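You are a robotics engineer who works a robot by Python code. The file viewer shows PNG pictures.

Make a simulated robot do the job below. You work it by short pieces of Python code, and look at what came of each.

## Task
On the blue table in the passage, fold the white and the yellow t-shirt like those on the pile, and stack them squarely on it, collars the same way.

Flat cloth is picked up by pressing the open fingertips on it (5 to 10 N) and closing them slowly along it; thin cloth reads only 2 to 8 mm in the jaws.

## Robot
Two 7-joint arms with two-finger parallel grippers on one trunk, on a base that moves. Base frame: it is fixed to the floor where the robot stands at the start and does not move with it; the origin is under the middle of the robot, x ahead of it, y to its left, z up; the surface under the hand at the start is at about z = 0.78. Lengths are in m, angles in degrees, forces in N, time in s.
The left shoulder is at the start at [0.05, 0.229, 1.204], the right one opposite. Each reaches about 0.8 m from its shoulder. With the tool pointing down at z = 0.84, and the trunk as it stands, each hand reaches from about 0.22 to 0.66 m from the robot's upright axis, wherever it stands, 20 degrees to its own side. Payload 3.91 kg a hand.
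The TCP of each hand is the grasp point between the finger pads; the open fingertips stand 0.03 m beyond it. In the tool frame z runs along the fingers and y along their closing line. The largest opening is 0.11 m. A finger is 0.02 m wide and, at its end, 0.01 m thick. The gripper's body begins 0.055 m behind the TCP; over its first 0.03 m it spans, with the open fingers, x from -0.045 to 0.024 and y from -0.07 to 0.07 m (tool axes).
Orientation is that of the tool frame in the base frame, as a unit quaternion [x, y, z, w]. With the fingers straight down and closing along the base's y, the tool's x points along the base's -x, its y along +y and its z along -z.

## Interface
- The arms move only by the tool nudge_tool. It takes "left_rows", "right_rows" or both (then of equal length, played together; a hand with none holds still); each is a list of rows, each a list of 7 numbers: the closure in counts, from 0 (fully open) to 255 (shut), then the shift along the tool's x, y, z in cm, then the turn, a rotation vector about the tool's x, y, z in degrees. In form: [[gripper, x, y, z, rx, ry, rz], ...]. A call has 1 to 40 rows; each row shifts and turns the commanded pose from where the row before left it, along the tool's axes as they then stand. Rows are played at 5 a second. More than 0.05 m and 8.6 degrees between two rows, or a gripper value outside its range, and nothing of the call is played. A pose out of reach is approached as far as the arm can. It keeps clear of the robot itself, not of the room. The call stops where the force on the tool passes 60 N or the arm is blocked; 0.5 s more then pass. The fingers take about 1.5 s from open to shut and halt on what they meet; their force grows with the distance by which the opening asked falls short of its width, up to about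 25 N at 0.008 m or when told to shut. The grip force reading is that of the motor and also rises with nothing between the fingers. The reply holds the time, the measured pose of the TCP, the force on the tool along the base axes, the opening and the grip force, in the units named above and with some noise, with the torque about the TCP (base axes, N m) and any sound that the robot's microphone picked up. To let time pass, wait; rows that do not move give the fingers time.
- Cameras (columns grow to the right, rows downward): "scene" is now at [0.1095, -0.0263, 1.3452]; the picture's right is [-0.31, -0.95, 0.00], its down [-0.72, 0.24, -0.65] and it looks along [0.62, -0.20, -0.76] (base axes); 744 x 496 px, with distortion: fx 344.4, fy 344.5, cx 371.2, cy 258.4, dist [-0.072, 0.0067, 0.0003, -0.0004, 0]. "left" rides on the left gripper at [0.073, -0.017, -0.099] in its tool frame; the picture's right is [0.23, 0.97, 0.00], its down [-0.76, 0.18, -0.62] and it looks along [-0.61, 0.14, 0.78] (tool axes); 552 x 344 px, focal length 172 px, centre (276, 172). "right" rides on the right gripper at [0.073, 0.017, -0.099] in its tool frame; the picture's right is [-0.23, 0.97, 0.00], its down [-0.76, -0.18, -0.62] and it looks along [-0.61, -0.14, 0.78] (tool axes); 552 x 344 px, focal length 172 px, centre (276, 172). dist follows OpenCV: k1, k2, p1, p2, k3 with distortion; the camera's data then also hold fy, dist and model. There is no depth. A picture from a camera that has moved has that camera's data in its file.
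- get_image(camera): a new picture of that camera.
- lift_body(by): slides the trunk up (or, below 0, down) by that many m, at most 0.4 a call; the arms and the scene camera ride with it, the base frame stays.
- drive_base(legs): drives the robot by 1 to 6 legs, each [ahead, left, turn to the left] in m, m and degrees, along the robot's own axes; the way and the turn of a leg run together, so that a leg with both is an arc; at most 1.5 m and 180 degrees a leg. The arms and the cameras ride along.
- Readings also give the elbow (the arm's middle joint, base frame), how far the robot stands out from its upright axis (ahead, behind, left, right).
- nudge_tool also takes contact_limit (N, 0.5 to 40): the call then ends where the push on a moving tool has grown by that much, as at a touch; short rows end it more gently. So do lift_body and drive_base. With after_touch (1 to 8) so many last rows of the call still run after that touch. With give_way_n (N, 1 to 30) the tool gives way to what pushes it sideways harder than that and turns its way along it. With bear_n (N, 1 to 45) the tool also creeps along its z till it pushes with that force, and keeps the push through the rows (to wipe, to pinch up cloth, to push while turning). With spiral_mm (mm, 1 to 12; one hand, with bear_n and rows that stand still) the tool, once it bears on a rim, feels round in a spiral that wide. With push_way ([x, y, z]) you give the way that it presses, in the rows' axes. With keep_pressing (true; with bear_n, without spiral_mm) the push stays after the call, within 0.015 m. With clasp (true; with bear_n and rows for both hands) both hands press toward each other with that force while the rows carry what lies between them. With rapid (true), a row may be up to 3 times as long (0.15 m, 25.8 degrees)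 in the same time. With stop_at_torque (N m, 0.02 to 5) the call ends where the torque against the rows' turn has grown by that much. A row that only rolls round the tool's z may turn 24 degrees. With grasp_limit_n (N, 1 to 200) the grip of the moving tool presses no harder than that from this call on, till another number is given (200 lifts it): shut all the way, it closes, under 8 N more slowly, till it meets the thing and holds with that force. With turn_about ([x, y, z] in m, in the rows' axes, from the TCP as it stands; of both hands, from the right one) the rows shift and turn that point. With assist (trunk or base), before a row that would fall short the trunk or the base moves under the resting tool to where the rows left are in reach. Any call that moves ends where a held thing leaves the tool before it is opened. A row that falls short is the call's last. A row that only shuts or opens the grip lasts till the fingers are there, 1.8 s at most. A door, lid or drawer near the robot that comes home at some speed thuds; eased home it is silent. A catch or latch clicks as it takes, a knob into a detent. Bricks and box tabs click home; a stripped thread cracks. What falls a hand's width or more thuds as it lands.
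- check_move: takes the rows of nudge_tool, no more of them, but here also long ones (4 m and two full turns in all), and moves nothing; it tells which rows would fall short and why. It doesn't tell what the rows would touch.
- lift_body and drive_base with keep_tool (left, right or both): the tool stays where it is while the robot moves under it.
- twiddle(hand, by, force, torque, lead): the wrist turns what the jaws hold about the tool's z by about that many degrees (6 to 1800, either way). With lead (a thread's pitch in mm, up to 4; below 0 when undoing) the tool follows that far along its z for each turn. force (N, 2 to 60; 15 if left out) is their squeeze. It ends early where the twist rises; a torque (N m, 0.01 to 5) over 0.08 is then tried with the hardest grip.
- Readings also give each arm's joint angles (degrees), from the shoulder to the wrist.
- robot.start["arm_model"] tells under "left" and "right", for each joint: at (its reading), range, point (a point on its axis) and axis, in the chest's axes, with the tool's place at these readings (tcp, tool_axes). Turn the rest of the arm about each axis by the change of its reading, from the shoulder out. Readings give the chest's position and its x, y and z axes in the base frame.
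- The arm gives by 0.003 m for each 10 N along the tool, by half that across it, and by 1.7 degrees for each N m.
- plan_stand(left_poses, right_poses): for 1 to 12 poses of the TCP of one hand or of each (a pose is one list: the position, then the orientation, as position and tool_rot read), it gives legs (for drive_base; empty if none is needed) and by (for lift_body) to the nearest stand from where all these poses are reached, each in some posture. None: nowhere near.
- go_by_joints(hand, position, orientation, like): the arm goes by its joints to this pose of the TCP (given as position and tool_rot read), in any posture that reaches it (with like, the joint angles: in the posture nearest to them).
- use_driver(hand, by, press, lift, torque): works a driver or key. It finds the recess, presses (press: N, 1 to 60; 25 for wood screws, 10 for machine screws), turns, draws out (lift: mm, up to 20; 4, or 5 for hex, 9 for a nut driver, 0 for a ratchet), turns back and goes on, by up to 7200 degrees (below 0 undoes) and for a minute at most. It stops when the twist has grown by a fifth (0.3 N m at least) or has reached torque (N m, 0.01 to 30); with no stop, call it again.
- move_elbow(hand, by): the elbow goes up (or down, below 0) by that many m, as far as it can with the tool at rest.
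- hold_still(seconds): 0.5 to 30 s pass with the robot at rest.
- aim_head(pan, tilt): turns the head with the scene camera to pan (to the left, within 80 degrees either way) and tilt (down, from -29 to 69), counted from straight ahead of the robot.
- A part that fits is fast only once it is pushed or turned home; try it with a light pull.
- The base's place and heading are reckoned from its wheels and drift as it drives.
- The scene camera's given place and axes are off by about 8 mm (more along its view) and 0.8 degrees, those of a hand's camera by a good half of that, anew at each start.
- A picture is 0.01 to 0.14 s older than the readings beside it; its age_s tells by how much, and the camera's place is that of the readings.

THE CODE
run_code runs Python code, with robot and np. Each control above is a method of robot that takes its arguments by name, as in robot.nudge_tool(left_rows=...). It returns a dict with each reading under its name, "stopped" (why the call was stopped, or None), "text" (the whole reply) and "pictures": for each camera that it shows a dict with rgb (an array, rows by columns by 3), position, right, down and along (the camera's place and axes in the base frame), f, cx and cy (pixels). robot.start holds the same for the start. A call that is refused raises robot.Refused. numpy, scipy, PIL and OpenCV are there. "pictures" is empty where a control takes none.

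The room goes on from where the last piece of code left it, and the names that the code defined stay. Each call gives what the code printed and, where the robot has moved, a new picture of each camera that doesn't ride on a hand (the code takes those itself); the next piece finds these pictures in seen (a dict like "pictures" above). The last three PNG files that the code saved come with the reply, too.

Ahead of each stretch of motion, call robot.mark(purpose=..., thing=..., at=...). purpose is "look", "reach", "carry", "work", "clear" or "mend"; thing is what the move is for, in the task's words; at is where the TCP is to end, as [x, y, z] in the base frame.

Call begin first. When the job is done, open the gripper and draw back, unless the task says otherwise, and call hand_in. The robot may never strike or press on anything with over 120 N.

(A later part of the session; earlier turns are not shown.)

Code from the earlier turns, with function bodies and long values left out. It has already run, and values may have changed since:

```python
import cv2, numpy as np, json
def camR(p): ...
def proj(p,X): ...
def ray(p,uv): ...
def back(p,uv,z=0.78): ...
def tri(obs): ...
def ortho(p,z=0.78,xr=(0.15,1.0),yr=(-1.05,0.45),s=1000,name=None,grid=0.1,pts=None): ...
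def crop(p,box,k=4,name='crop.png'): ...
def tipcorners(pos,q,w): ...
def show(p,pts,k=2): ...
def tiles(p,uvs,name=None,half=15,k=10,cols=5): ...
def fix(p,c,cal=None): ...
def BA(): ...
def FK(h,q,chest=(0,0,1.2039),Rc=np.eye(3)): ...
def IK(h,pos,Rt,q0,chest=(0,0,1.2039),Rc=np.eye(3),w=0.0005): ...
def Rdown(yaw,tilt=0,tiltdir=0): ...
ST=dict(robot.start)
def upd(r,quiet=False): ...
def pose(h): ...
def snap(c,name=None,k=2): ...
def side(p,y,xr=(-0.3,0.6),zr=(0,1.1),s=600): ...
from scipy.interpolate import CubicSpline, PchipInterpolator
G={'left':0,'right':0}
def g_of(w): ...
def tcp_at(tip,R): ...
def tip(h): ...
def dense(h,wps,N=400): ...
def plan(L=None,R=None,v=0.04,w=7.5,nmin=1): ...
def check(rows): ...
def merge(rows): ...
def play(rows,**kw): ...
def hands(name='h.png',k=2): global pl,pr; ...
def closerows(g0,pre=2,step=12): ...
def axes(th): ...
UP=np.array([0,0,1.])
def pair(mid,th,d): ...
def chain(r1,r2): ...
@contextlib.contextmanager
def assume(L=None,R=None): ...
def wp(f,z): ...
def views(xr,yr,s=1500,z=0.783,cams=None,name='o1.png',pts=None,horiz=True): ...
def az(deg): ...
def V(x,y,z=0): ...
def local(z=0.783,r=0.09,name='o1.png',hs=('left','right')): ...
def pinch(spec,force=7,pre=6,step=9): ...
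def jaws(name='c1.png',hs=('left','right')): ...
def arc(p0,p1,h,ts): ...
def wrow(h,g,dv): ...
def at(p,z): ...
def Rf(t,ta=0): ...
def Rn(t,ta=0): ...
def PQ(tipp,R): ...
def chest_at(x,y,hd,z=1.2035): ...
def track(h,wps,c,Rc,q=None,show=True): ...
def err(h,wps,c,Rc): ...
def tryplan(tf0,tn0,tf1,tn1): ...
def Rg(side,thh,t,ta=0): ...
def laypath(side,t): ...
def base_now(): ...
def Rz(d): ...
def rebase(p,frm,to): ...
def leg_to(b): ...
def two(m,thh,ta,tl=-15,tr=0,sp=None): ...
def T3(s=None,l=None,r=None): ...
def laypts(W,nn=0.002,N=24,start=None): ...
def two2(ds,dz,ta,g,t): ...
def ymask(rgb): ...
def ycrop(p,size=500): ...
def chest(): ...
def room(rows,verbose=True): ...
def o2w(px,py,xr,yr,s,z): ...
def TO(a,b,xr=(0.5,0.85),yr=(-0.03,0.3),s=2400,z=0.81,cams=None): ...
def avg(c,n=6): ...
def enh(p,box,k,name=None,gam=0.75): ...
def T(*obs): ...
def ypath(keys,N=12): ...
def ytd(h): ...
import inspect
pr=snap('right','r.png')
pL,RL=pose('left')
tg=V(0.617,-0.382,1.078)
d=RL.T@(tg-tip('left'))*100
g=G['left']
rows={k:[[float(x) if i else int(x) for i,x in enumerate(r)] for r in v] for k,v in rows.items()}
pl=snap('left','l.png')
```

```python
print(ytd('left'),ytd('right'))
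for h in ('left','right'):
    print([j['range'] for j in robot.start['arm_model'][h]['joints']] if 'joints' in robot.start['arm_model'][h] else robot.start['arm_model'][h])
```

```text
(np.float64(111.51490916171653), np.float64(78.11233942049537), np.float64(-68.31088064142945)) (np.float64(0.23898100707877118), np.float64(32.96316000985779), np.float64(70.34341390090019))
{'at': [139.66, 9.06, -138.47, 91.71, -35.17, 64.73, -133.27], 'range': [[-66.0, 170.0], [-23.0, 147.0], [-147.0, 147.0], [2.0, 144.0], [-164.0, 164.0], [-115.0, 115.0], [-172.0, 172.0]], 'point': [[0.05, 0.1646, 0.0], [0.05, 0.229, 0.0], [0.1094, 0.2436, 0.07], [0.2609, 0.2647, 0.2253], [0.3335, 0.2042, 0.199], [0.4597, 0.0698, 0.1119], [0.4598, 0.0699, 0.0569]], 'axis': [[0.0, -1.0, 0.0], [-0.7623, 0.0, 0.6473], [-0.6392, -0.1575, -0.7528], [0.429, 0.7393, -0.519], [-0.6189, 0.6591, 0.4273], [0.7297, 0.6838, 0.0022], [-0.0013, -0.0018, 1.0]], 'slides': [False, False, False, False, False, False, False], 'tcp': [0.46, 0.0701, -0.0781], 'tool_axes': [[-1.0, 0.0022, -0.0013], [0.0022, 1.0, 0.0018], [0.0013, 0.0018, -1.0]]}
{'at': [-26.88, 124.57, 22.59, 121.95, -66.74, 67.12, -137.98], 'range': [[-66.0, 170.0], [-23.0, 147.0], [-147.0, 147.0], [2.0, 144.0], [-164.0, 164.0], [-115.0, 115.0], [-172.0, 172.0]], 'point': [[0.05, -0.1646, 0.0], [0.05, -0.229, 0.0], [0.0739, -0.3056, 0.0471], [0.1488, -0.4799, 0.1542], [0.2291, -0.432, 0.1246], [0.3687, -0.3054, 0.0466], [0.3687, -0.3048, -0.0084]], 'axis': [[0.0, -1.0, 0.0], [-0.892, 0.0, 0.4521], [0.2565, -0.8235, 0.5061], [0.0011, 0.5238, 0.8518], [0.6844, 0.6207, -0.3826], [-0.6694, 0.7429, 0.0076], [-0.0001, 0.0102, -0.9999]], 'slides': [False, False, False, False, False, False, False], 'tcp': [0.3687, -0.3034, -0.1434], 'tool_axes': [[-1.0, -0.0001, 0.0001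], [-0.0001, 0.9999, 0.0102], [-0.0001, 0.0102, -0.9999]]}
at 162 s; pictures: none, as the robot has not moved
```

```python
def hold(m,thh,sp,tl=0,tr=15,ta=0):
    a,n=axes(thh)
    return (m+n*sp/2,Rg('left',thh,tl,ta)),(m-n*sp/2,Rg('right',thh,tr,ta))
c,Rc=chest()
# which sign of ta leans the fingers toward +a (bodies toward the collar side)?
print(Rg('left',10,0,20)[:,2], axes(10))
def sph(azm,el): return np.array([np.cos(np.radians(el))*np.cos(np.radians(azm)),np.cos(np.radians(el))*np.sin(np.radians(azm)),np.sin(np.radians(el))])
def spread_keys(K,N=16):
    ts=[k[0] for k in K]; f=PchipInterpolator(ts,np.array([np.r_[k[1],k[2:]] for k in K]))
    L=[];R=[]
    for t in np.linspace(0,1,N+1)[1:]:
        v=f(t); m=v[:3]; d=sph(v[3],v[4])*v[5]
        L.append((t,m+d/2,Rdown(*v[6:9]),255)); R.append((t,m-d/2,Rdown(*v[9:12]),255))
    return L,R
m0=(tip('left')+tip('right'))/2; d0=tip('left')-tip('right'); s0=np.linalg.norm(d0)
az0=np.degrees(np.arctan2(d0[1],d0[0])); el0=np.degrees(np.arcsin(d0[2]/s0)); print(m0,az0,el0,s0)
K=[(0,m0,az0,el0,s0, 111.5,78,-68, 360.2,33,70),
   (0.45,V(0.61,-0.38,1.225),100,-35,0.222, 92,42,-88, 305,24,80),
   (1,V(0.585,-0.41,1.265),55,0,0.232, 55,8,-125, 235,15,55)]
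L,R=spread_keys(K)
ql=track('left',[(w[1],w[2]) for w in L[1::2]],c,Rc); qr=track('right',[(w[1],w[2]) for w in R[1::2]],c,Rc)
for TH in (15,):
    a,n=axes(TH); S=V(0.585,-0.05,0.795)
    W=[hold(V(0.62,-0.45,1.255),35,0.24,0,15,8)]+[hold(at(S+a*s,z),TH,0.245,0,15,ta) for s,z,ta in [(0.46,1.235,15),(0.35,1.13,20),(0.23,1.01,28),(0.12,0.9,35),(0.0,0.8,40)]]
    track('left',[w[0] for w in W],c,Rc,ql); track('right',[w[1] for w in W],c,Rc,qr)
```

```text
[-0.059  0.337 -0.94 ] (array([ 0.174, -0.985,  0.   ]), array([0.985, 0.174, 0.   ]))
[ 0.643 -0.391  1.184] 161.8780795959085 -74.82644956358021 0.219252906332793
   left [ 0.593 -0.354  1.098] err 0.00 [ 68  32 -68 112  73 -38   3] elbow [0.436 0.115 1.109]
   left [ 0.584 -0.325  1.122] err 0.00 [ 75  34 -65 110  89 -53  -7] elbow [0.443 0.121 1.144]
   left [ 0.588 -0.301  1.146] err 0.00 [ 82  31 -63 102 100 -68 -15] elbow [0.454 0.11  1.176]
   left [ 0.599 -0.286  1.171] err 0.00 [ 90  26 -63  91 106 -81 -24] elbow [0.467 0.085 1.21 ]
   left [ 0.614 -0.281  1.196] err 0.00 [ 97  19 -65  77 108 -93 -34] elbow [0.477 0.047 1.246]
   left [ 0.629 -0.286  1.22 ] err 0.00 [ 103    9  -67   60  108 -104  -46] elbow [ 0.48  -0.004  1.283]
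   left [ 0.642 -0.298  1.244] err 0.00 [ 111   -3  -70   40  105 -111  -63] elbow [ 0.467 -0.069  1.318]
   left [ 0.652 -0.315  1.265] err 0.61 [ 124  -20 -130   11  155 -112  -91] elbow [ 0.425 -0.156  1.351]
   right [ 0.672 -0.416  1.294] err 0.00 [ 105   29  -57   62  103 -107 -121] elbow [ 0.445 -0.631  1.286]
   right [ 0.662 -0.439  1.294] err 0.00 [ 106   31  -58   61  104 -111 -107] elbow [ 0.439 -0.639  1.29 ]
   right [ 0.641 -0.46   1.291] err 0.00 [ 108   36  -61   66  108 -112  -90] elbow [ 0.425 -0.66   1.292]
   right [ 0.615 -0.475  1.287] err 0.00 [ 109   41  -65   73  112 -112  -72] elbow [ 0.408 -0.683  1.294]
   right [ 0.587 -0.486  1.282] err 0.00 [ 111   46  -66   81  114 -112  -54] elbow [ 0.39  -0.703  1.292]
   right [ 0.56  -0.494  1.276] err 0.00 [ 112   50  -67   90  116 -111  -35] elbow [ 0.371 -0.72   1.291]
   right [ 0.537 -0.5    1.27 ] err 0.00 [ 114   54  -69   96  117 -111  -16] elbow [ 0.355 -0.733  1.292]
   right [ 0.518 -0.505  1.265] err 0.00 [ 117   56  -71  102  117 -111    2] elbow [ 0.342 -0.741  1.294]
   left [ 0.718 -0.381  1.255] err 9.82 [ 117  -20  -90   20  105 -109 -103] elbow [ 0.434 -0.16   1.333]
   left [ 0.822 -0.463  1.235] err 21.27 [ 112  -20  -90   24   96  -97 -122] elbow [ 0.444 -0.16   1.311]
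   left [ 0.794 -0.356  1.13 ] err 12.93 [ 103  -20  -90   20   85 -103 -128] elbow [ 0.457 -0.16   1.268]
   left [ 0.763 -0.24   1.01 ] err 6.04 [  91  -20  -90   13   70 -105 -136] elbow [ 0.465 -0.16   1.206]
   left [ 0.734 -0.134  0.9  ] err 2.33 [  78  -16  -91    8   59 -100 -141] elbow [ 0.466 -0.143  1.144]
   left [ 0.703 -0.018  0.8  ] err 0.60 [  67   -7  -92    8   53  -91 -142] elbow [ 0.462 -0.095  1.085]
   right [ 0.522 -0.519  1.255] err 0.00 [ 117   60  -73  102  118 -109   19] elbow [ 0.328 -0.752  1.285]
   right [ 0.586 -0.526  1.235] err 0.00 [ 113   58  -77   93  113 -101   31] elbow [ 0.342 -0.746  1.278]
   right [ 0.557 -0.42   1.13 ] err 0.00 [102  57 -80 114 108 -81  47] elbow [ 0.358 -0.743  1.246]
   right [ 0.526 -0.304  1.01 ] err 0.00 [ 87  46 -87 123  87 -60  66] elbow [ 0.408 -0.702  1.19 ]
   right [ 0.498 -0.198  0.9  ] err 0.00 [ 69  29 -92 115  62 -49  79] elbow [ 0.439 -0.628  1.1  ]
   right [ 0.467 -0.082  0.8  ] err 0.00 [ 53   9 -96  94  46 -40  83] elbow [ 0.425 -0.523  1.016]
at 162 s; pictures: none, as the robot has not moved
```

```python
def yt(R):
    z=R[:,2]; tilt=np.degrees(np.arccos(-z[2])); td=np.degrees(np.arctan2(z[1],z[0]))
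    R0=Rdown(0,tilt,td)@Rdown(0).T; x=R0.T@R[:,0]; return np.degrees(np.arctan2(x[1],x[0]))%360,tilt,td
q0l=np.array(ST['left_joint angles'],float); q0r=np.array(ST['right_joint angles'],float)
for TH,S in ((12,V(0.575,-0.04,0.795)),):
    a,n=axes(TH)
    W=[hold(V(0.60,-0.39,1.235),85,0.228,-25,15,-25),hold(V(0.60,-0.42,1.25),50,0.235,5,15,-42)]+[hold(at(S+a*s,z),TH,0.245,tl,15,ta) for s,z,ta,tl in [(0.44,1.225,-55,15),(0.35,1.13,-50,12),(0.23,1.01,-48,8),(0.12,0.9,-45,5),(0.0,0.8,-45,0)]]
    print([np.round(yt(w[0][1])) for w in W]); print([np.round(yt(w[1][1])) for w in W])
    track('left',[w[0] for w in W],c,Rc,q0l); track('right',[w[1] for w in W],c,Rc,q0r)
```

```text
[array([ 79.,  35., -53.]), array([ 52.,  42., -33.]), array([ 20.,  56., -60.]), array([ 18.,  51., -62.]), array([ 16.,  49., -67.]), array([ 14.,  45., -71.]), array([ 12.,  45., -78.])]
[array([268.,  29.,  27.]), array([236.,  44., -18.]), array([200.,  56., -60.]), array([199.,  52., -59.]), array([199.,  50., -58.]), array([198.,  47., -57.]), array([198.,  47., -57.])]
   left [ 0.61  -0.276  1.235] err 0.00 [101  24 -64  97  91 -87 -25] elbow [0.464 0.075 1.267]
   left [ 0.676 -0.33   1.25 ] err 0.00 [107  13 -73  85  77 -80 -54] elbow [0.472 0.016 1.298]
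   left [ 0.786 -0.445  1.225] err 0.00 [  96   -9  -62   38   87  -56 -117] elbow [ 0.481 -0.1    1.245]
   left [ 0.768 -0.357  1.13 ] err 0.00 [  84   10  -66   64   86  -58 -114] elbow [0.489 0.002 1.182]
   left [ 0.743 -0.24   1.01 ] err 0.00 [  69   29  -65   77   91  -56 -127] elbow [0.447 0.098 1.113]
   left [ 0.72  -0.132  0.9  ] err 0.00 [  57   39  -62   74   99  -56 -148] elbow [0.398 0.145 1.074]
   left [ 0.695 -0.015  0.8  ] err 2.12 [  39   36  -34   59   90  -73 -169] elbow [0.354 0.139 1.013]
   right [ 0.59  -0.504  1.235] err 0.00 [  99   57  -56  108   96 -101  -36] elbow [ 0.357 -0.744  1.243]
   right [ 0.524 -0.51   1.25 ] err 0.00 [ 119   56  -72  131   85 -112   12] elbow [ 0.339 -0.74   1.301]
   right [ 0.547 -0.496  1.225] err 0.00 [ 143   26 -117  118   92 -112   52] elbow [ 0.36  -0.611  1.427]
   right [ 0.528 -0.408  1.13 ] err 0.00 [ 131   10 -115  117   98 -106   73] elbow [ 0.416 -0.528  1.401]
   right [ 0.503 -0.29   1.01 ] err 0.00 [ 115  -15 -117  101   97 -102   87] elbow [ 0.45  -0.395  1.32 ]
   right [ 0.48  -0.183  0.9  ] err 4.09 [  81  -20 -110   83   69 -112   86] elbow [ 0.46  -0.37   1.154]
   right [ 0.455 -0.065  0.8  ] err 12.50 [  41  -20  -94   70   15 -112   65] elbow [ 0.367 -0.369  0.989]
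at 162 s; pictures: none, as the robot has not moved
```

```python
def hold(m,thh,sp,tl=0,tr=15,tal=0,tar=0):
    a,n=axes(thh)
    return (m+n*sp/2,Rg('left',thh,tl,tal)),(m-n*sp/2,Rg('right',thh,tr,tar))
for TH,S in ((15,V(0.555,-0.06,0.795)),):
    a,n=axes(TH)
    W=[hold(V(0.60,-0.39,1.235),85,0.228,-25,15,-25,-25),hold(V(0.60,-0.42,1.25),50,0.235,5,20,-42,-25)]+[hold(at(S+a*s,z),TH,0.245,tl,tr,ta,tar) for s,z,ta,tl,tar,tr in [(0.45,1.225,-55,15,-20,25),(0.35,1.13,-48,12,-15,22),(0.23,1.01,-42,10,-10,20),(0.12,0.9,-36,10,-8,18),(0.0,0.8,-30,10,-5,15)]]
    print([np.round(yt(w[0][1])) for w in W]); print([np.round(yt(w[1][1])) for w in W])
    track('left',[w[0] for w in W],c,Rc,q0l); track('right',[w[1] for w in W],c,Rc,q0r)
```

```text
[array([ 79.,  35., -53.]), array([ 52.,  42., -33.]), array([ 23.,  56., -57.]), array([ 20.,  49., -59.]), array([ 19.,  43., -60.]), array([ 18.,  37., -58.]), array([ 18.,  31., -56.])]
[array([268.,  29.,  27.]), array([234.,  32.,   1.]), array([199.,  32., -21.]), array([198.,  26., -18.]), array([197.,  22., -11.]), array([196.,  20.,  -8.]), array([196.,  16.,  -3.])]
   left [ 0.61  -0.276  1.235] err 0.00 [101  24 -64  97  91 -87 -25] elbow [0.464 0.075 1.267]
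   left [ 0.676 -0.33   1.25 ] err 0.00 [107  13 -73  85  77 -80 -54] elbow [0.472 0.016 1.298]
   left [ 0.79  -0.463  1.225] err 0.00 [  98  -13  -64   33   85  -54 -114] elbow [ 0.475 -0.122  1.252]
   left [ 0.764 -0.366  1.13 ] err 0.00 [  86    9  -69   65   83  -58 -107] elbow [ 0.49  -0.005  1.192]
   left [ 0.733 -0.25   1.01 ] err 0.00 [  75   29  -72   82   83  -56 -113] elbow [0.454 0.097 1.134]
   left [ 0.704 -0.144  0.9  ] err 0.00 [  64   42  -75   87   83  -50 -124] elbow [0.403 0.158 1.103]
   left [ 0.673 -0.028  0.8  ] err 0.00 [  54   51  -76   81   88  -45 -142] elbow [0.354 0.194 1.085]
   right [ 0.59  -0.504  1.235] err 0.00 [  99   57  -56  108   96 -101  -36] elbow [ 0.357 -0.744  1.243]
   right [ 0.524 -0.51   1.25 ] err 0.00 [ 107   59  -57  122   95 -111    8] elbow [ 0.343 -0.749  1.266]
   right [ 0.553 -0.526  1.225] err 0.00 [ 113   56  -72  120   88 -112   40] elbow [ 0.35  -0.739  1.284]
   right [ 0.527 -0.43   1.13 ] err 0.00 [ 104   44  -78  129   86 -106   64] elbow [ 0.408 -0.693  1.266]
   right [ 0.496 -0.314  1.01 ] err 0.00 [  91   22  -88  128   71 -100   86] elbow [ 0.473 -0.593  1.207]
   right [ 0.468 -0.208  0.9  ] err 0.00 [  78    2 -100  111   58  -95   95] elbow [ 0.483 -0.483  1.138]
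   right [ 0.437 -0.092  0.8  ] err 0.00 [  65  -19 -107   81   53  -84   92] elbow [ 0.438 -0.375  1.078]
at 162 s; pictures: none, as the robot has not moved
```

```python
K=[(0,m0,az0,el0,s0, 111.5,78,-68.3, 360.2,33,70.3),
   (0.3,V(0.618,-0.385,1.205),108,-45,0.22, 99,58,-70, 322,28,62),
   (0.65,V(0.60,-0.395,1.24),80,-8,0.225, 77,38,-56, 270,27,30),
   (1,V(0.60,-0.42,1.255),50,0,0.232, 52,42,-33, 234,32,1)]
L,R=spread_keys(K,20)
rows=plan(L,R,v=0.03,w=6.5)
t=check(rows); o=room(rows)
print(np.round(o['right'][2]).astype(int)[:, 5], np.round(o['left'][2]).astype(int)[:, 5])
```

```text
CHECK n= 21 every row is in reach
ROOM left elbow y 0.016..0.135 zmin 1.10 hand y -0.372..-0.087 xmax 0.709 zmin 1.053 ikerr 0.00 qend [109  13 -75  84  80 -79 -54]
ROOM right elbow y -0.750..-0.647 zmin 1.26 hand y -0.625..-0.373 xmax 0.734 zmin 1.230 ikerr 0.00 qend [ 110   59  -60  122   96 -110    8]
[-105 -106 -105 -104 -104 -106 -110] [-36 -48 -61 -74 -80 -80 -79]
at 162 s; pictures: scene
```

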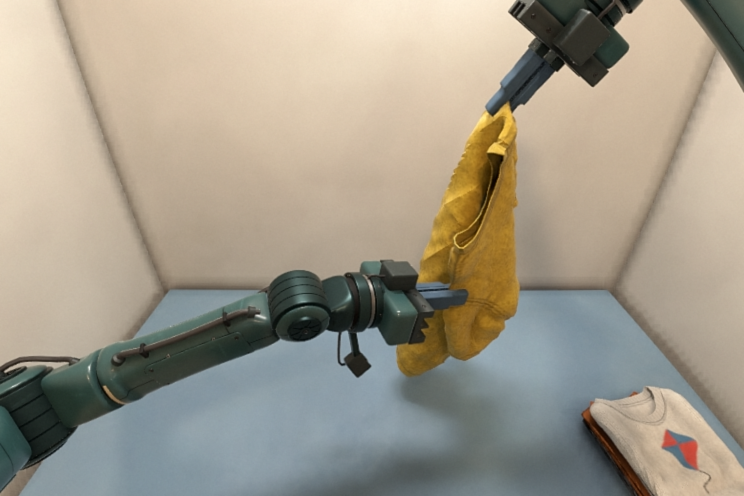

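```python
robot.mark(purpose='work',thing='yellow t-shirt (spread it by the shoulders)',at=tcp_at(L[-1][1],L[-1][2]).tolist())
play(rows)
hands(); ps=snap('scene','s.png')
print(tip('left'),tip('right'),np.linalg.norm(tip('left')-tip('right')))
```

```text
t 167.0 stopped: None
  left [0.658, -0.3199, 1.2774] F [1.2, -0.9, -0.4] w 0.0029 gf 5.1 q [110.6, 13.4, -76.9, 83.6, 81.2, -77.6, -53.5] el [0.4658, 0.017, 1.3151]
  right [0.5091, -0.5084, 1.2804] F [-0.8, 0.0, -0.2] w 0.0025 gf 24.9 q [114.5, 60.0, -64.6, 121.9, 97.1, -107.4, 8.4] el [0.33, -0.7518, 1.281]
  > left joints allow a turn about the tool's z of: [120.0, -230.0]
  > right joints allow a turn about the tool's z of: [160.0, -180.0]
  base [0.1301, -0.2629, -0.2] chest z 1.2026 out [0.56, 0.3, 0.35, 0.56]
[ 0.675 -0.331  1.255] [ 0.525 -0.508  1.255] 0.23219627974627494
at 168 s; pictures: scene, h.png, s.png
```

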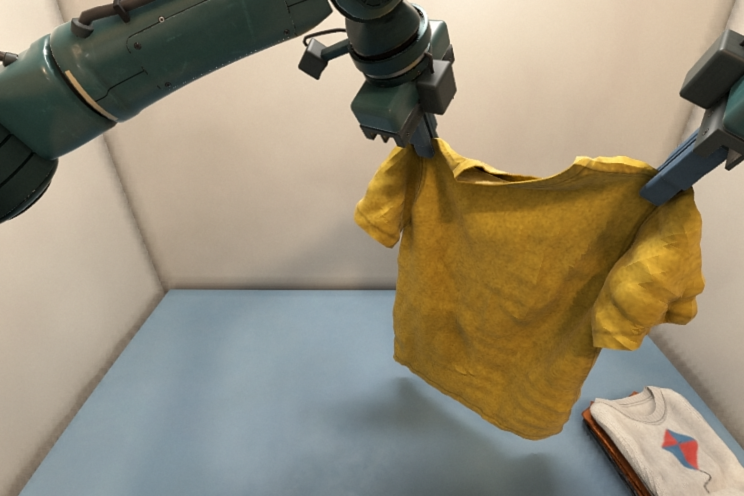

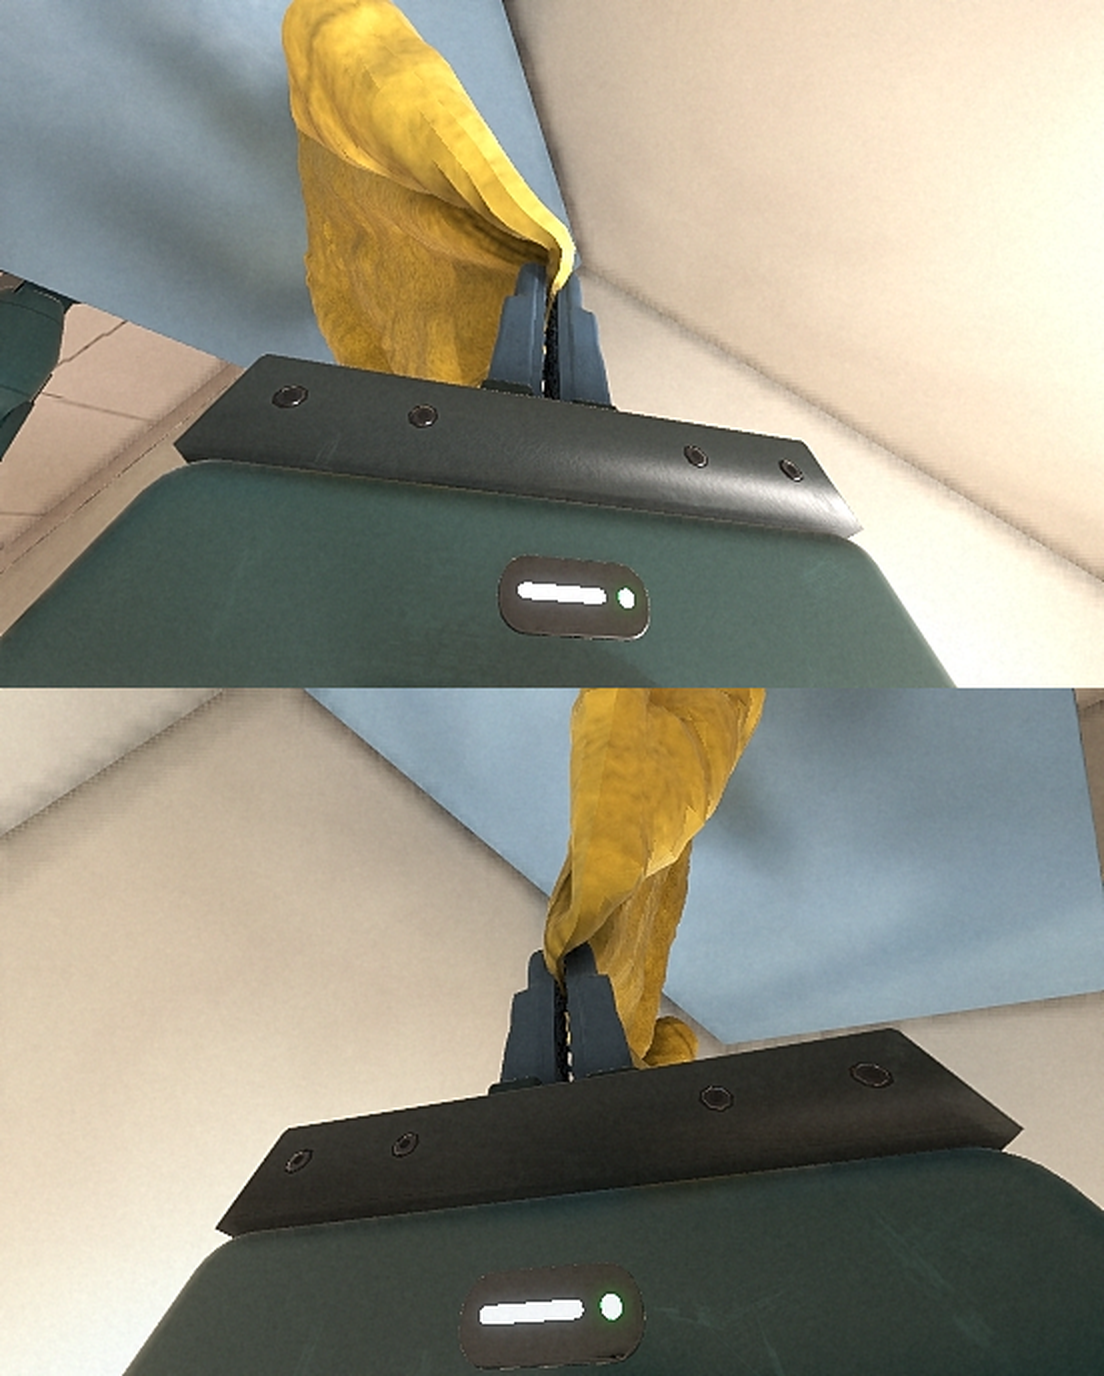

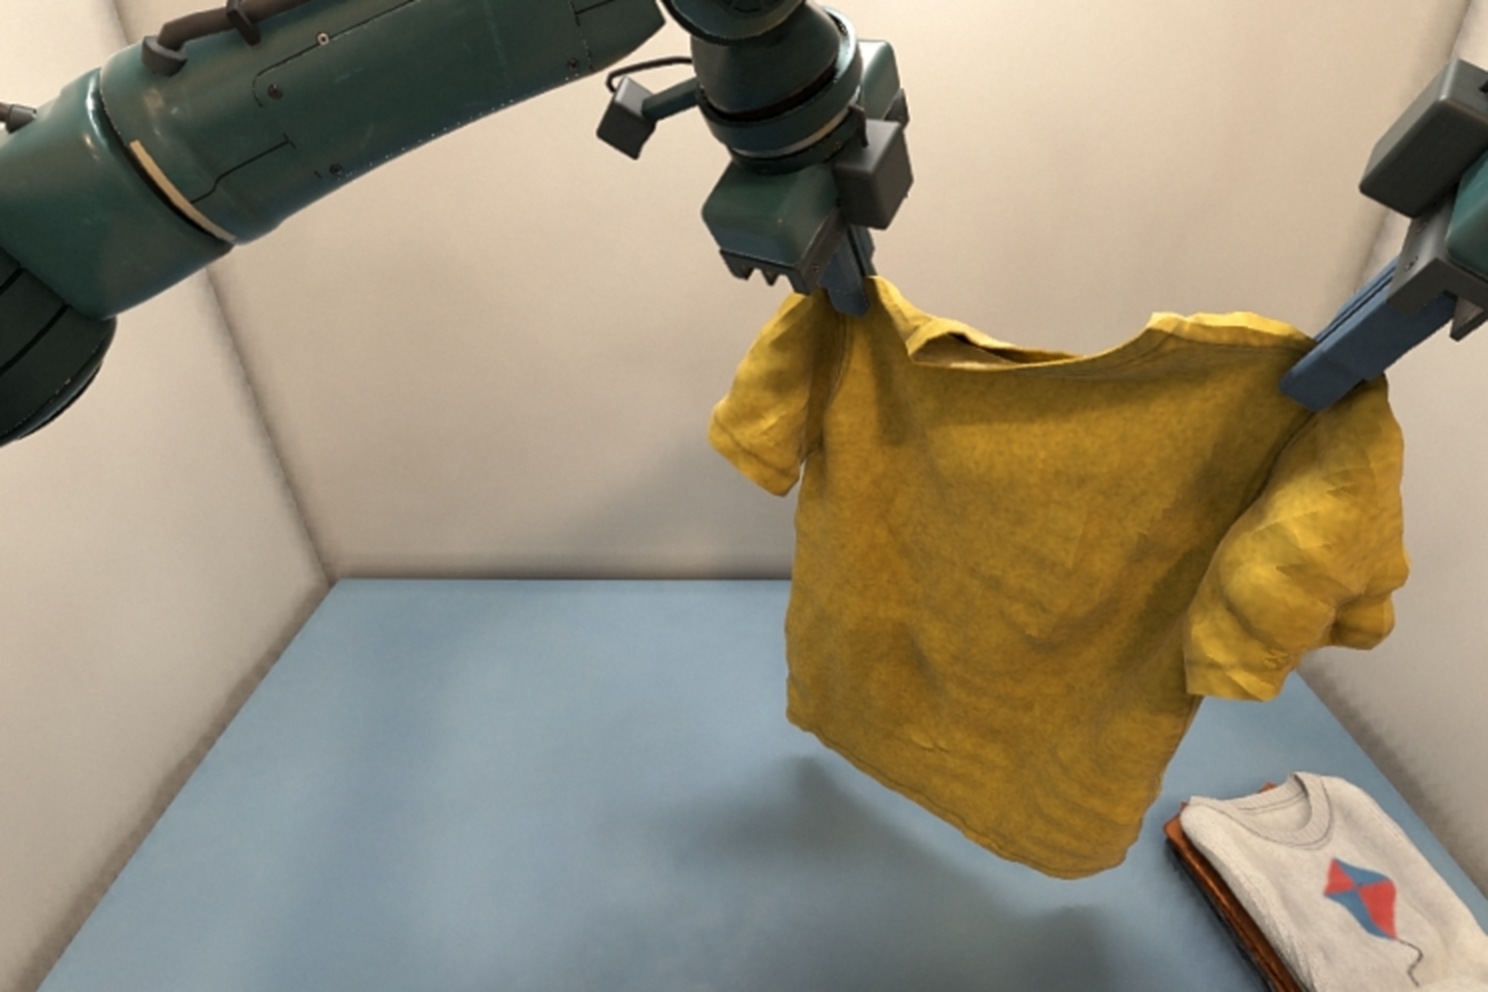

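```python
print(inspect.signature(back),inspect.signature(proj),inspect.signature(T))
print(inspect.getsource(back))
def ray(p,uv):
    P=back(p,uv,0.5); o=np.array(p['position']); d=P-o; return o,d/np.linalg.norm(d)
def onplane(p,uv,P0,nrm):
    o,d=ray(p,uv); return o+d*((P0-o)@nrm)/(d@nrm)
a,n=axes(50); mid=(tip('left')+tip('right'))/2
for nm,uv in dict(hemL=(788,718),hemM=(940,815),hemR=(1075,878),hemR2=(1125,862),neckL=(910,355),neckR=(1152,318),armL=(803,462),armR=(1200,698)).items():
    try:
        P=onplane(ps,np.array(uv)/2,mid,a); print(nm,P.round(3),'n %.3f'%((P-mid)@n))
    except Exception as e: print(nm,e)
```

```text
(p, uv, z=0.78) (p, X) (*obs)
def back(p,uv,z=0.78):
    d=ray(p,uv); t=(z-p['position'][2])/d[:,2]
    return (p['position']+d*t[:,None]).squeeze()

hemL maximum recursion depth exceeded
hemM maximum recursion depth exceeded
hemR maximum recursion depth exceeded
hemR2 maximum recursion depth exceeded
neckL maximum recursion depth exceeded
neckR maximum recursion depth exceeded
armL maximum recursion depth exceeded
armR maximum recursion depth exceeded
at 168 s; pictures: none, as the robot has not moved
```

```python
def ray(p,uv):
    uv=np.atleast_2d(np.asarray(uv,float))
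    xd=(uv[:,0]-p['cx'])/p['f']; yd=(uv[:,1]-p['cy'])/p.get('fy',p['f']); x,y=xd.copy(),yd.copy()
    if 'dist' in p:
        k1,k2,p1,p2,k3=p['dist']
        for _ in range(30):
            r2=x*x+y*y; s=1+k1*r2+k2*r2**2+k3*r2**3
            x,y=(xd-2*p1*x*y-p2*(r2+2*x*x))/s,(yd-p1*(r2+2*y*y)-2*p2*x*y)/s
    d=np.stack([x,y,np.ones_like(x)],1)@camR(p)
    return d/np.linalg.norm(d,axis=1,keepdims=True)
for p in (ps,pl): 
    X=back(p,(120,250) if p is ps else (100,60),0.78); print(X,proj(p,X))
def onplane(p,uv,P0,nrm):
    o=np.array(p['position']); d=ray(p,uv)[0]; return o+d*((P0-o)@nrm)/(d@nrm)
a,n=axes(50); mid=(tip('left')+tip('right'))/2
for nm,uv in dict(hemL=(788,718),hemM=(940,815),hemR=(1075,878),hemR2=(1125,862),neckL=(910,355),neckR=(1152,318),armL=(803,462),armR=(1200,698)).items():
    P=onplane(ps,np.array(uv)/2,mid,a); print(nm,P.round(3),'n %.3f'%((P-mid)@n))
print(proj(ps,tip('left'))*2,proj(ps,tip('right'))*2)
print('shadows',back(ps,(805/2,762/2)),back(ps,(1075/2,910/2)))
```

```text
[1.203 0.599 0.78 ] [120.015 249.995]
[ 0.604 -0.31   0.78 ] [99.988 59.998]
hemL [ 0.7   -0.301  0.839] n 0.155
hemM [ 0.595 -0.425  0.837] n -0.008
hemR [ 0.524 -0.51   0.859] n -0.118
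hemR2 [ 0.509 -0.528  0.906] n -0.141
neckL [ 0.649 -0.361  1.222] n 0.077
neckR [ 0.57  -0.455  1.27 ] n -0.047
armL [ 0.697 -0.303  1.122] n 0.151
armR [ 0.514 -0.521  1.07 ] n -0.133
[858.779 287.97 ] [1305.142  387.273]
shadows [ 0.693 -0.319  0.78 ] [ 0.538 -0.538  0.78 ]
at 168 s; pictures: none, as the robot has not moved
```

```python
TH=12; a,n=axes(TH); S=V(0.565,-0.075,0.80)
def holdpath(K,N=30):
    ts=[k[0] for k in K]; f=PchipInterpolator(ts,np.array([np.r_[k[1],k[2:]] for k in K])); L=[];R=[]
    for t in np.linspace(0,1,N+1)[1:]:
        v=f(t); l,r_=hold(v[:3],*v[3:]); L.append((t,*l,255)); R.append((t,*r_,255))
    return L,R
#      t, mid, th, sep, tl,tr, tal,tar
K=[(0,mid,50,0.232,5,20,-42,-25),
   (0.22,at(S+a*0.425,1.225),16,0.243,14,26,-54,-20),
   (0.30,at(S+a*0.415,1.185),TH,0.246,15,25,-54,-18),
   (0.42,at(S+a*0.34,1.11),TH,0.248,12,22,-48,-15),
   (0.62,at(S+a*0.22,0.99),TH,0.25,10,20,-42,-11),
   (0.82,at(S+a*0.10,0.88),TH,0.25,8,18,-36,-9),
   (1,at(S,0.803),TH,0.25,6,15,-30,-8)]
L,R=holdpath(K)
rows=plan(L,R,v=0.028,w=6)
t=check(rows); o=room(rows)
print(np.round(o['right'][2]).astype(int)); print(np.round(o['left'][2]).astype(int))
```

```text
CHECK n= 29 every row is in reach
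ROOM left elbow y -0.085..0.171 zmin 1.09 hand y -0.484..0.103 xmax 0.802 zmin 0.773 ikerr 0.00 qend [  59   45  -79   73   96  -51 -150]
ROOM right elbow y -0.753..-0.371 zmin 1.08 hand y -0.595..-0.007 xmax 0.563 zmin 0.795 ikerr 0.00 qend [  66  -20 -107   80   54  -87   94]
[[ 115   60  -66  122   94 -110   18]
 [ 114   58  -70  123   90 -112   37]
 [ 108   54  -74  130   88 -109   56]
 [ 102   44  -79  133   84 -107   71]
 [  96   33  -85  133   77 -104   83]
 [  89   21  -91  128   69 -101   91]
 [  83    9  -97  119   62  -99   96]
 [  76   -2 -102  107   57  -95   98]
 [  70  -13 -105   90   55  -90   96]
 [  66  -20 -107   80   54  -87   94]]
[[ 106    6  -76   71   80  -66  -71]
 [ 100   -6  -71   48   86  -55 -100]
 [  92   -2  -72   52   87  -51 -109]
 [  87    9  -74   64   88  -54 -110]
 [  81   18  -76   73   87  -53 -113]
 [  76   27  -77   79   88  -52 -117]
 [  70   34  -78   81   89  -51 -125]
 [  65   40  -78   80   92  -50 -134]
 [  61   44  -79   76   95  -50 -144]
 [  59   45  -79   73   96  -51 -150]]
at 170 s; pictures: scene
```

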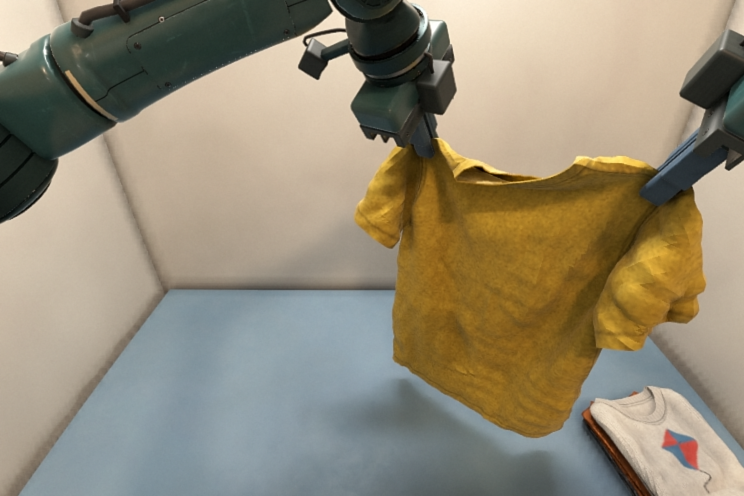

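```python
S=V(0.565,-0.088,0.80)
K=[(0,mid,50,0.232,5,20,-42,-25),
   (0.22,at(S+a*0.425,1.225),16,0.243,14,26,-54,-20),
   (0.30,at(S+a*0.415,1.185),TH,0.246,15,25,-54,-18),
   (0.42,at(S+a*0.34,1.11),TH,0.248,12,22,-48,-15),
   (0.62,at(S+a*0.22,0.99),TH,0.25,10,20,-42,-11),
   (0.82,at(S+a*0.10,0.88),TH,0.25,8,18,-36,-9),
   (1,at(S,0.803),TH,0.25,6,15,-30,-8)]
L,R=holdpath(K)
rows=plan(L,R,v=0.025,w=5.5)
t=check(rows)
if 'every row is in reach' in t:
    robot.mark(purpose='work',thing='yellow t-shirt (lay it out flat)',at=tcp_at(L[-1][1],L[-1][2]).tolist())
    upd(robot.aim_head(pan=0,tilt=50),quiet=True)
    play(rows)
    hands(); ps=snap('scene','s.png')
    print(tip('left'),tip('right'))
```

```text
CHECK n= 33 every row is in reach
t 178.5 stopped: None
  left [0.6815, -0.049, 0.8275] F [0.9, -0.7, -0.9] w 0.0029 gf 5.6 q [58.8, 44.1, -79.0, 73.1, 95.4, -49.8, -148.2] el [0.3861, 0.166, 1.083]
  right [0.4319, -0.1126, 0.8315] F [-0.2, -0.9, 0.1] w 0.0025 gf 24.7 q [68.7, -18.0, -109.2, 83.5, 56.7, -85.6, 96.4] el [0.446, -0.3801, 1.0911]
  > left joints allow a turn about the tool's z of: [20.0, -320.0]
  > right joints allow a turn about the tool's z of: [100.0, -270.0]
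  base [0.1301, -0.2629, -0.2] chest z 1.2026 out [0.62, 0.3, 0.5, 0.3]
[ 0.688 -0.063  0.802] [ 0.44  -0.115  0.803]
at 179 s; pictures: scene, h.png, s.png
```

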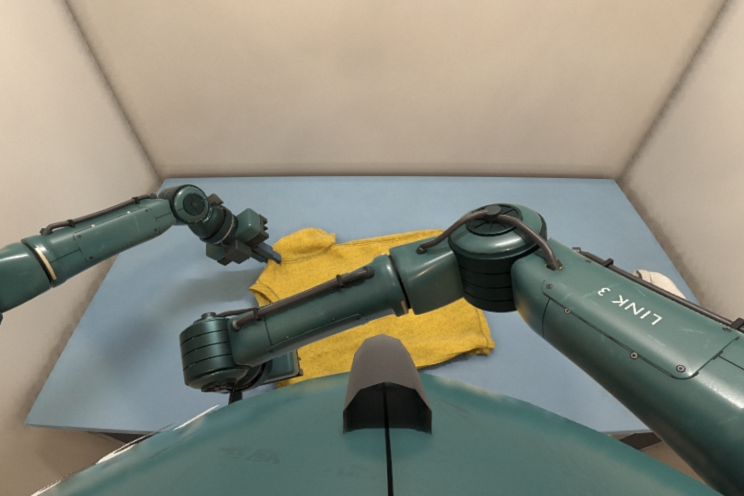

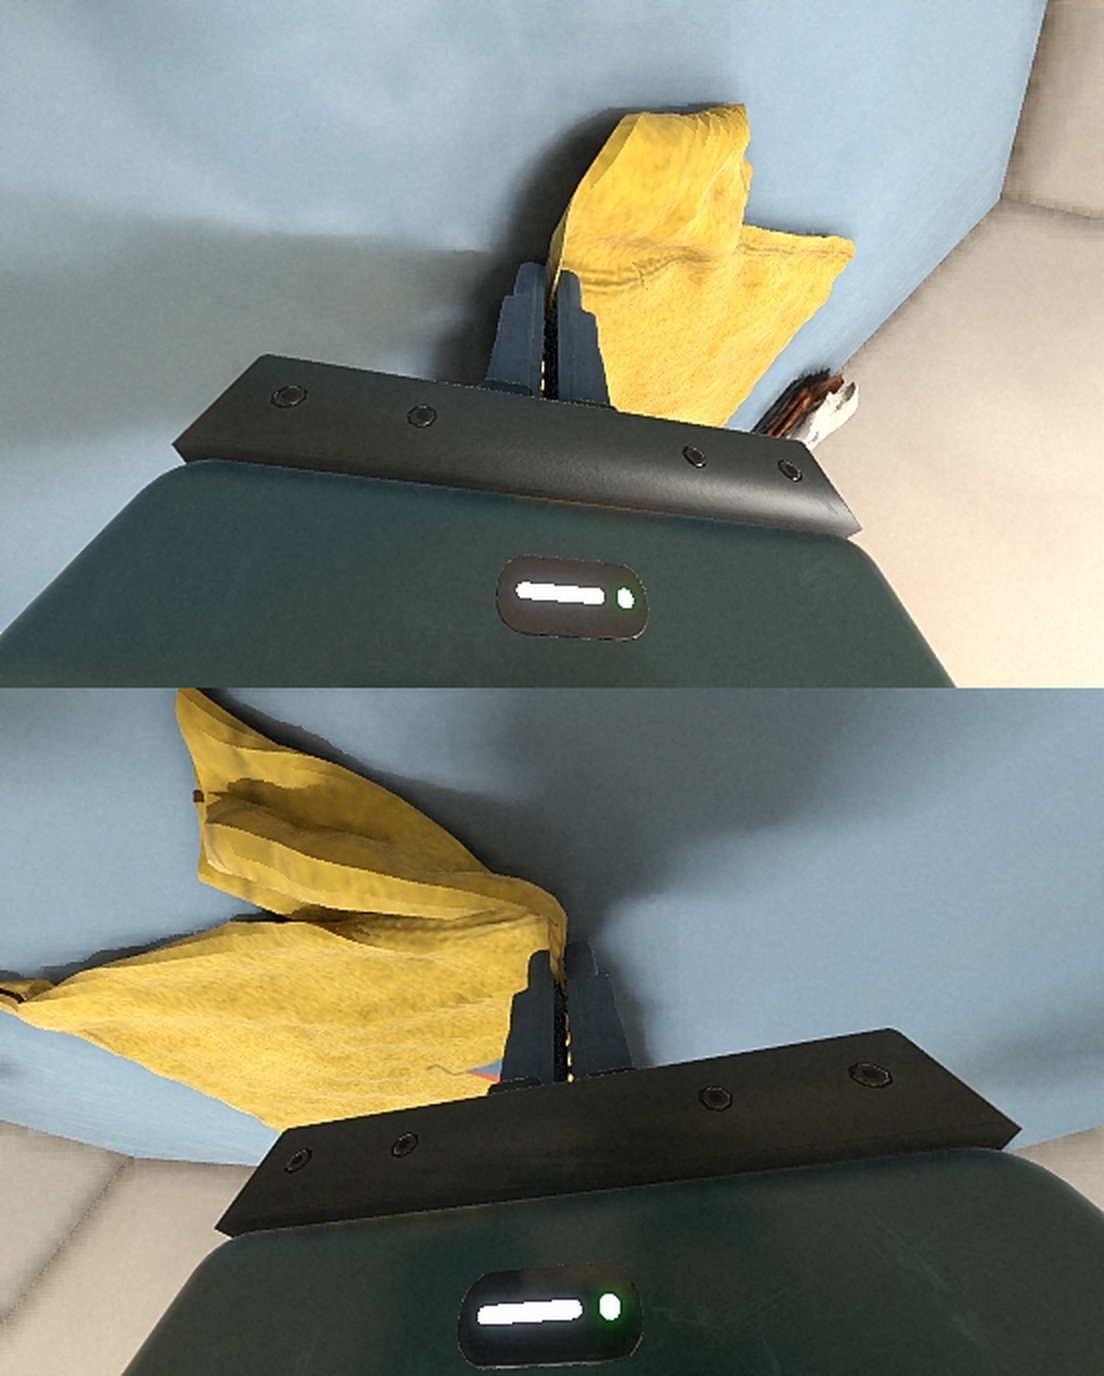

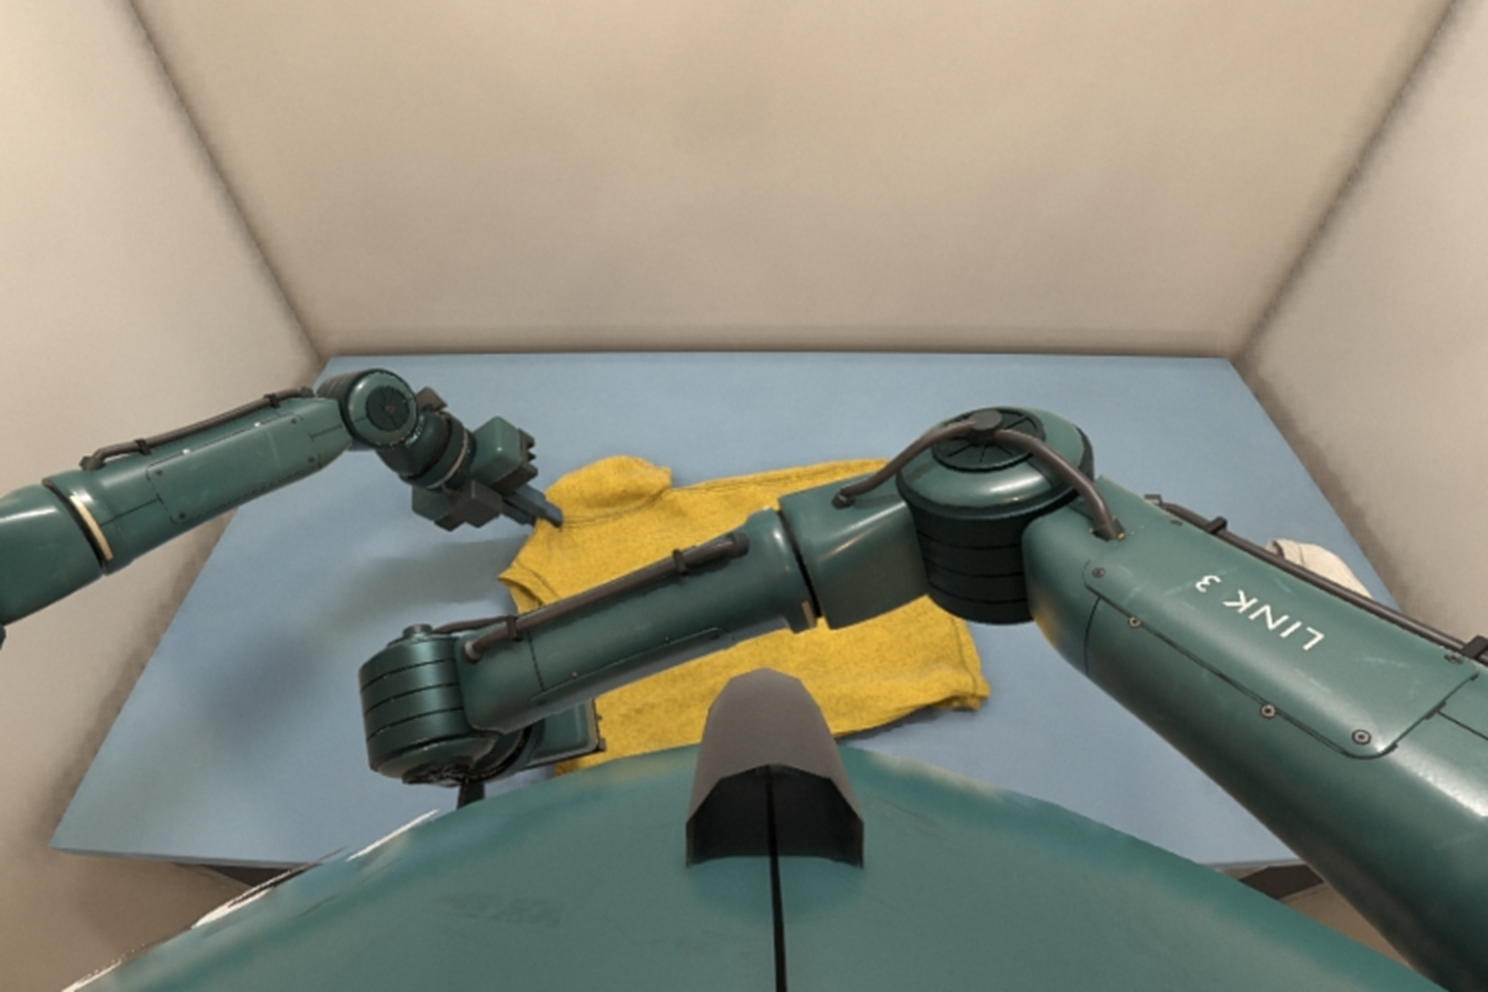

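```python
views((0.30,0.92),(-0.62,0.02),s=1000,z=0.784,cams=(pl,ps,pr),name='o1.png')
```

```text
at 179 s; pictures: o1.png
```

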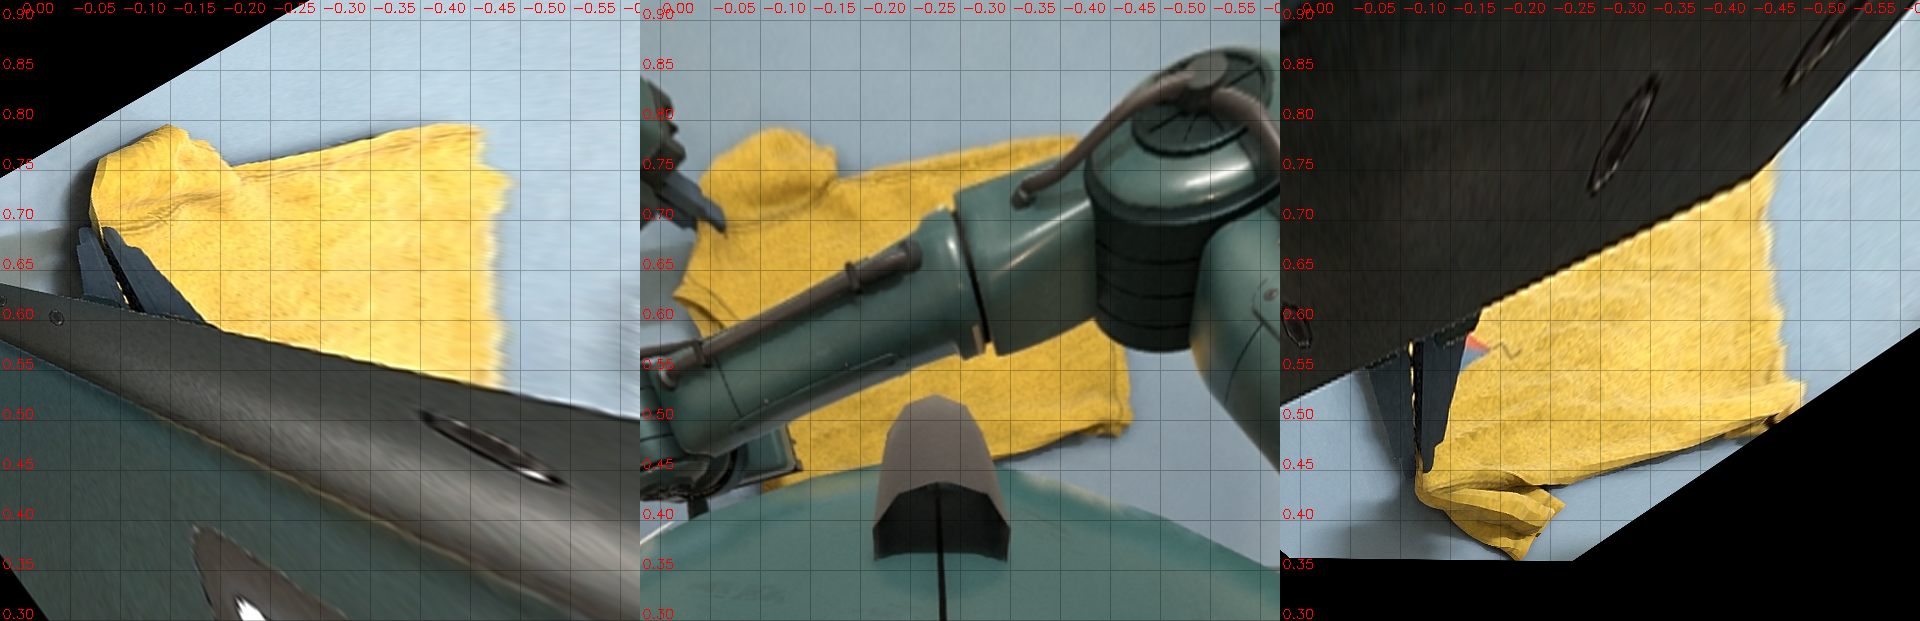

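```python
TH=12.5; a,n=axes(TH)
PS=V(0.645,-0.056); PH=V(0.714,-0.437)
g3=g_of(0.034); g46=g_of(0.046)
tl_,tr_=tip('left'),tip('right'); yl=ytd('left'); yr_=ytd('right'); print(yl,yr_)
L=ypath([(0,tl_,yl[0],yl[1],yl[2],g3),(0.15,tl_-a*0.022+UP*0.022,yl[0]+3,yl[1]-2,yl[2],g3),(0.5,at(PS-a*0.03+n*0.02,0.865),55,15,-65,g46),(1,at(PS,0.85),TH+90,0.01,-65,g46)],N=20)
R=ypath([(0,tr_,yr_[0],yr_[1],yr_[2],g3),(0.15,tr_-a*0.012+UP*0.03,yr_[0]+2,yr_[1],yr_[2],g3),(0.55,V(0.54,-0.29,0.895),235,12,-15,g46),(1,at(PH,0.85),TH+270,0.01,-15,g46)],N=20)
G0=dict(G); G['left']=G['right']=g3
rows=plan(L,R,v=0.04,w=7.5); G.update(G0)
rows={k:[[g3,0,0,0,0,0,0]]+v for k,v in rows.items()}
t=check(rows); o=room(rows)
```

```text
(np.float64(13.586382439929933), np.float64(31.005896200371794), np.float64(-66.46650702565019)) (np.float64(192.8850567441882), np.float64(16.808469732951114), np.float64(-16.086869630842745))
CHECK n= 16 every row is in reach
ROOM left elbow y 0.141..0.191 zmin 1.11 hand y -0.116..0.106 xmax 0.744 zmin 0.806 ikerr 0.00 qend [ 72  38 -87  83  77 -80 -32]
ROOM right elbow y -0.622..-0.382 zmin 1.12 hand y -0.530..-0.017 xmax 0.794 zmin 0.836 ikerr 0.00 qend [ 80  22 -99  57  89 -74 -66]
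at 179 s; pictures: scene
```

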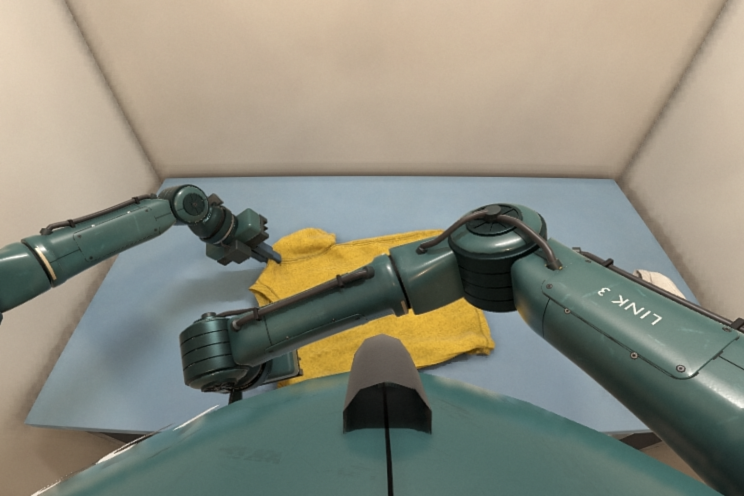

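```python
robot.mark(purpose='reach',thing='yellow t-shirt (far fold line at shoulder and hem)',at=tcp_at(L[-1][1],L[-1][2]).tolist())
play(rows)
hands(); ps=avg('scene',4) if False else snap('scene','s.png')
views((0.30,0.92),(-0.60,0.04),s=1000,z=0.784,cams=(pl,ps,pr),name='o1.png',pts=[PS,PH])
```

```text
t 182.9 stopped: None
  left [0.6449, -0.0562, 0.8801] F [0.5, -0.1, 0.1] w 0.046 gf 0.0 q [73.4, 38.2, -89.1, 83.0, 77.9, -79.5, -31.6] el [0.4271, 0.1409, 1.1297]
  right [0.7155, -0.4364, 0.8794] F [0.1, -0.5, 0.2] w 0.0466 gf 0.1 q [81.5, 21.2, -101.8, 56.3, 91.9, -73.4, -67.3] el [0.4708, -0.5878, 1.1551]
  > left joints allow a turn about the tool's z of: [140.0, -210.0]
  > right joints allow a turn about the tool's z of: [240.0, -100.0]
  base [0.1301, -0.2629, -0.2] chest z 1.203 out [0.65, 0.3, 0.47, 0.39]
at 183 s; pictures: scene, h.png, s.png, o1.png
```

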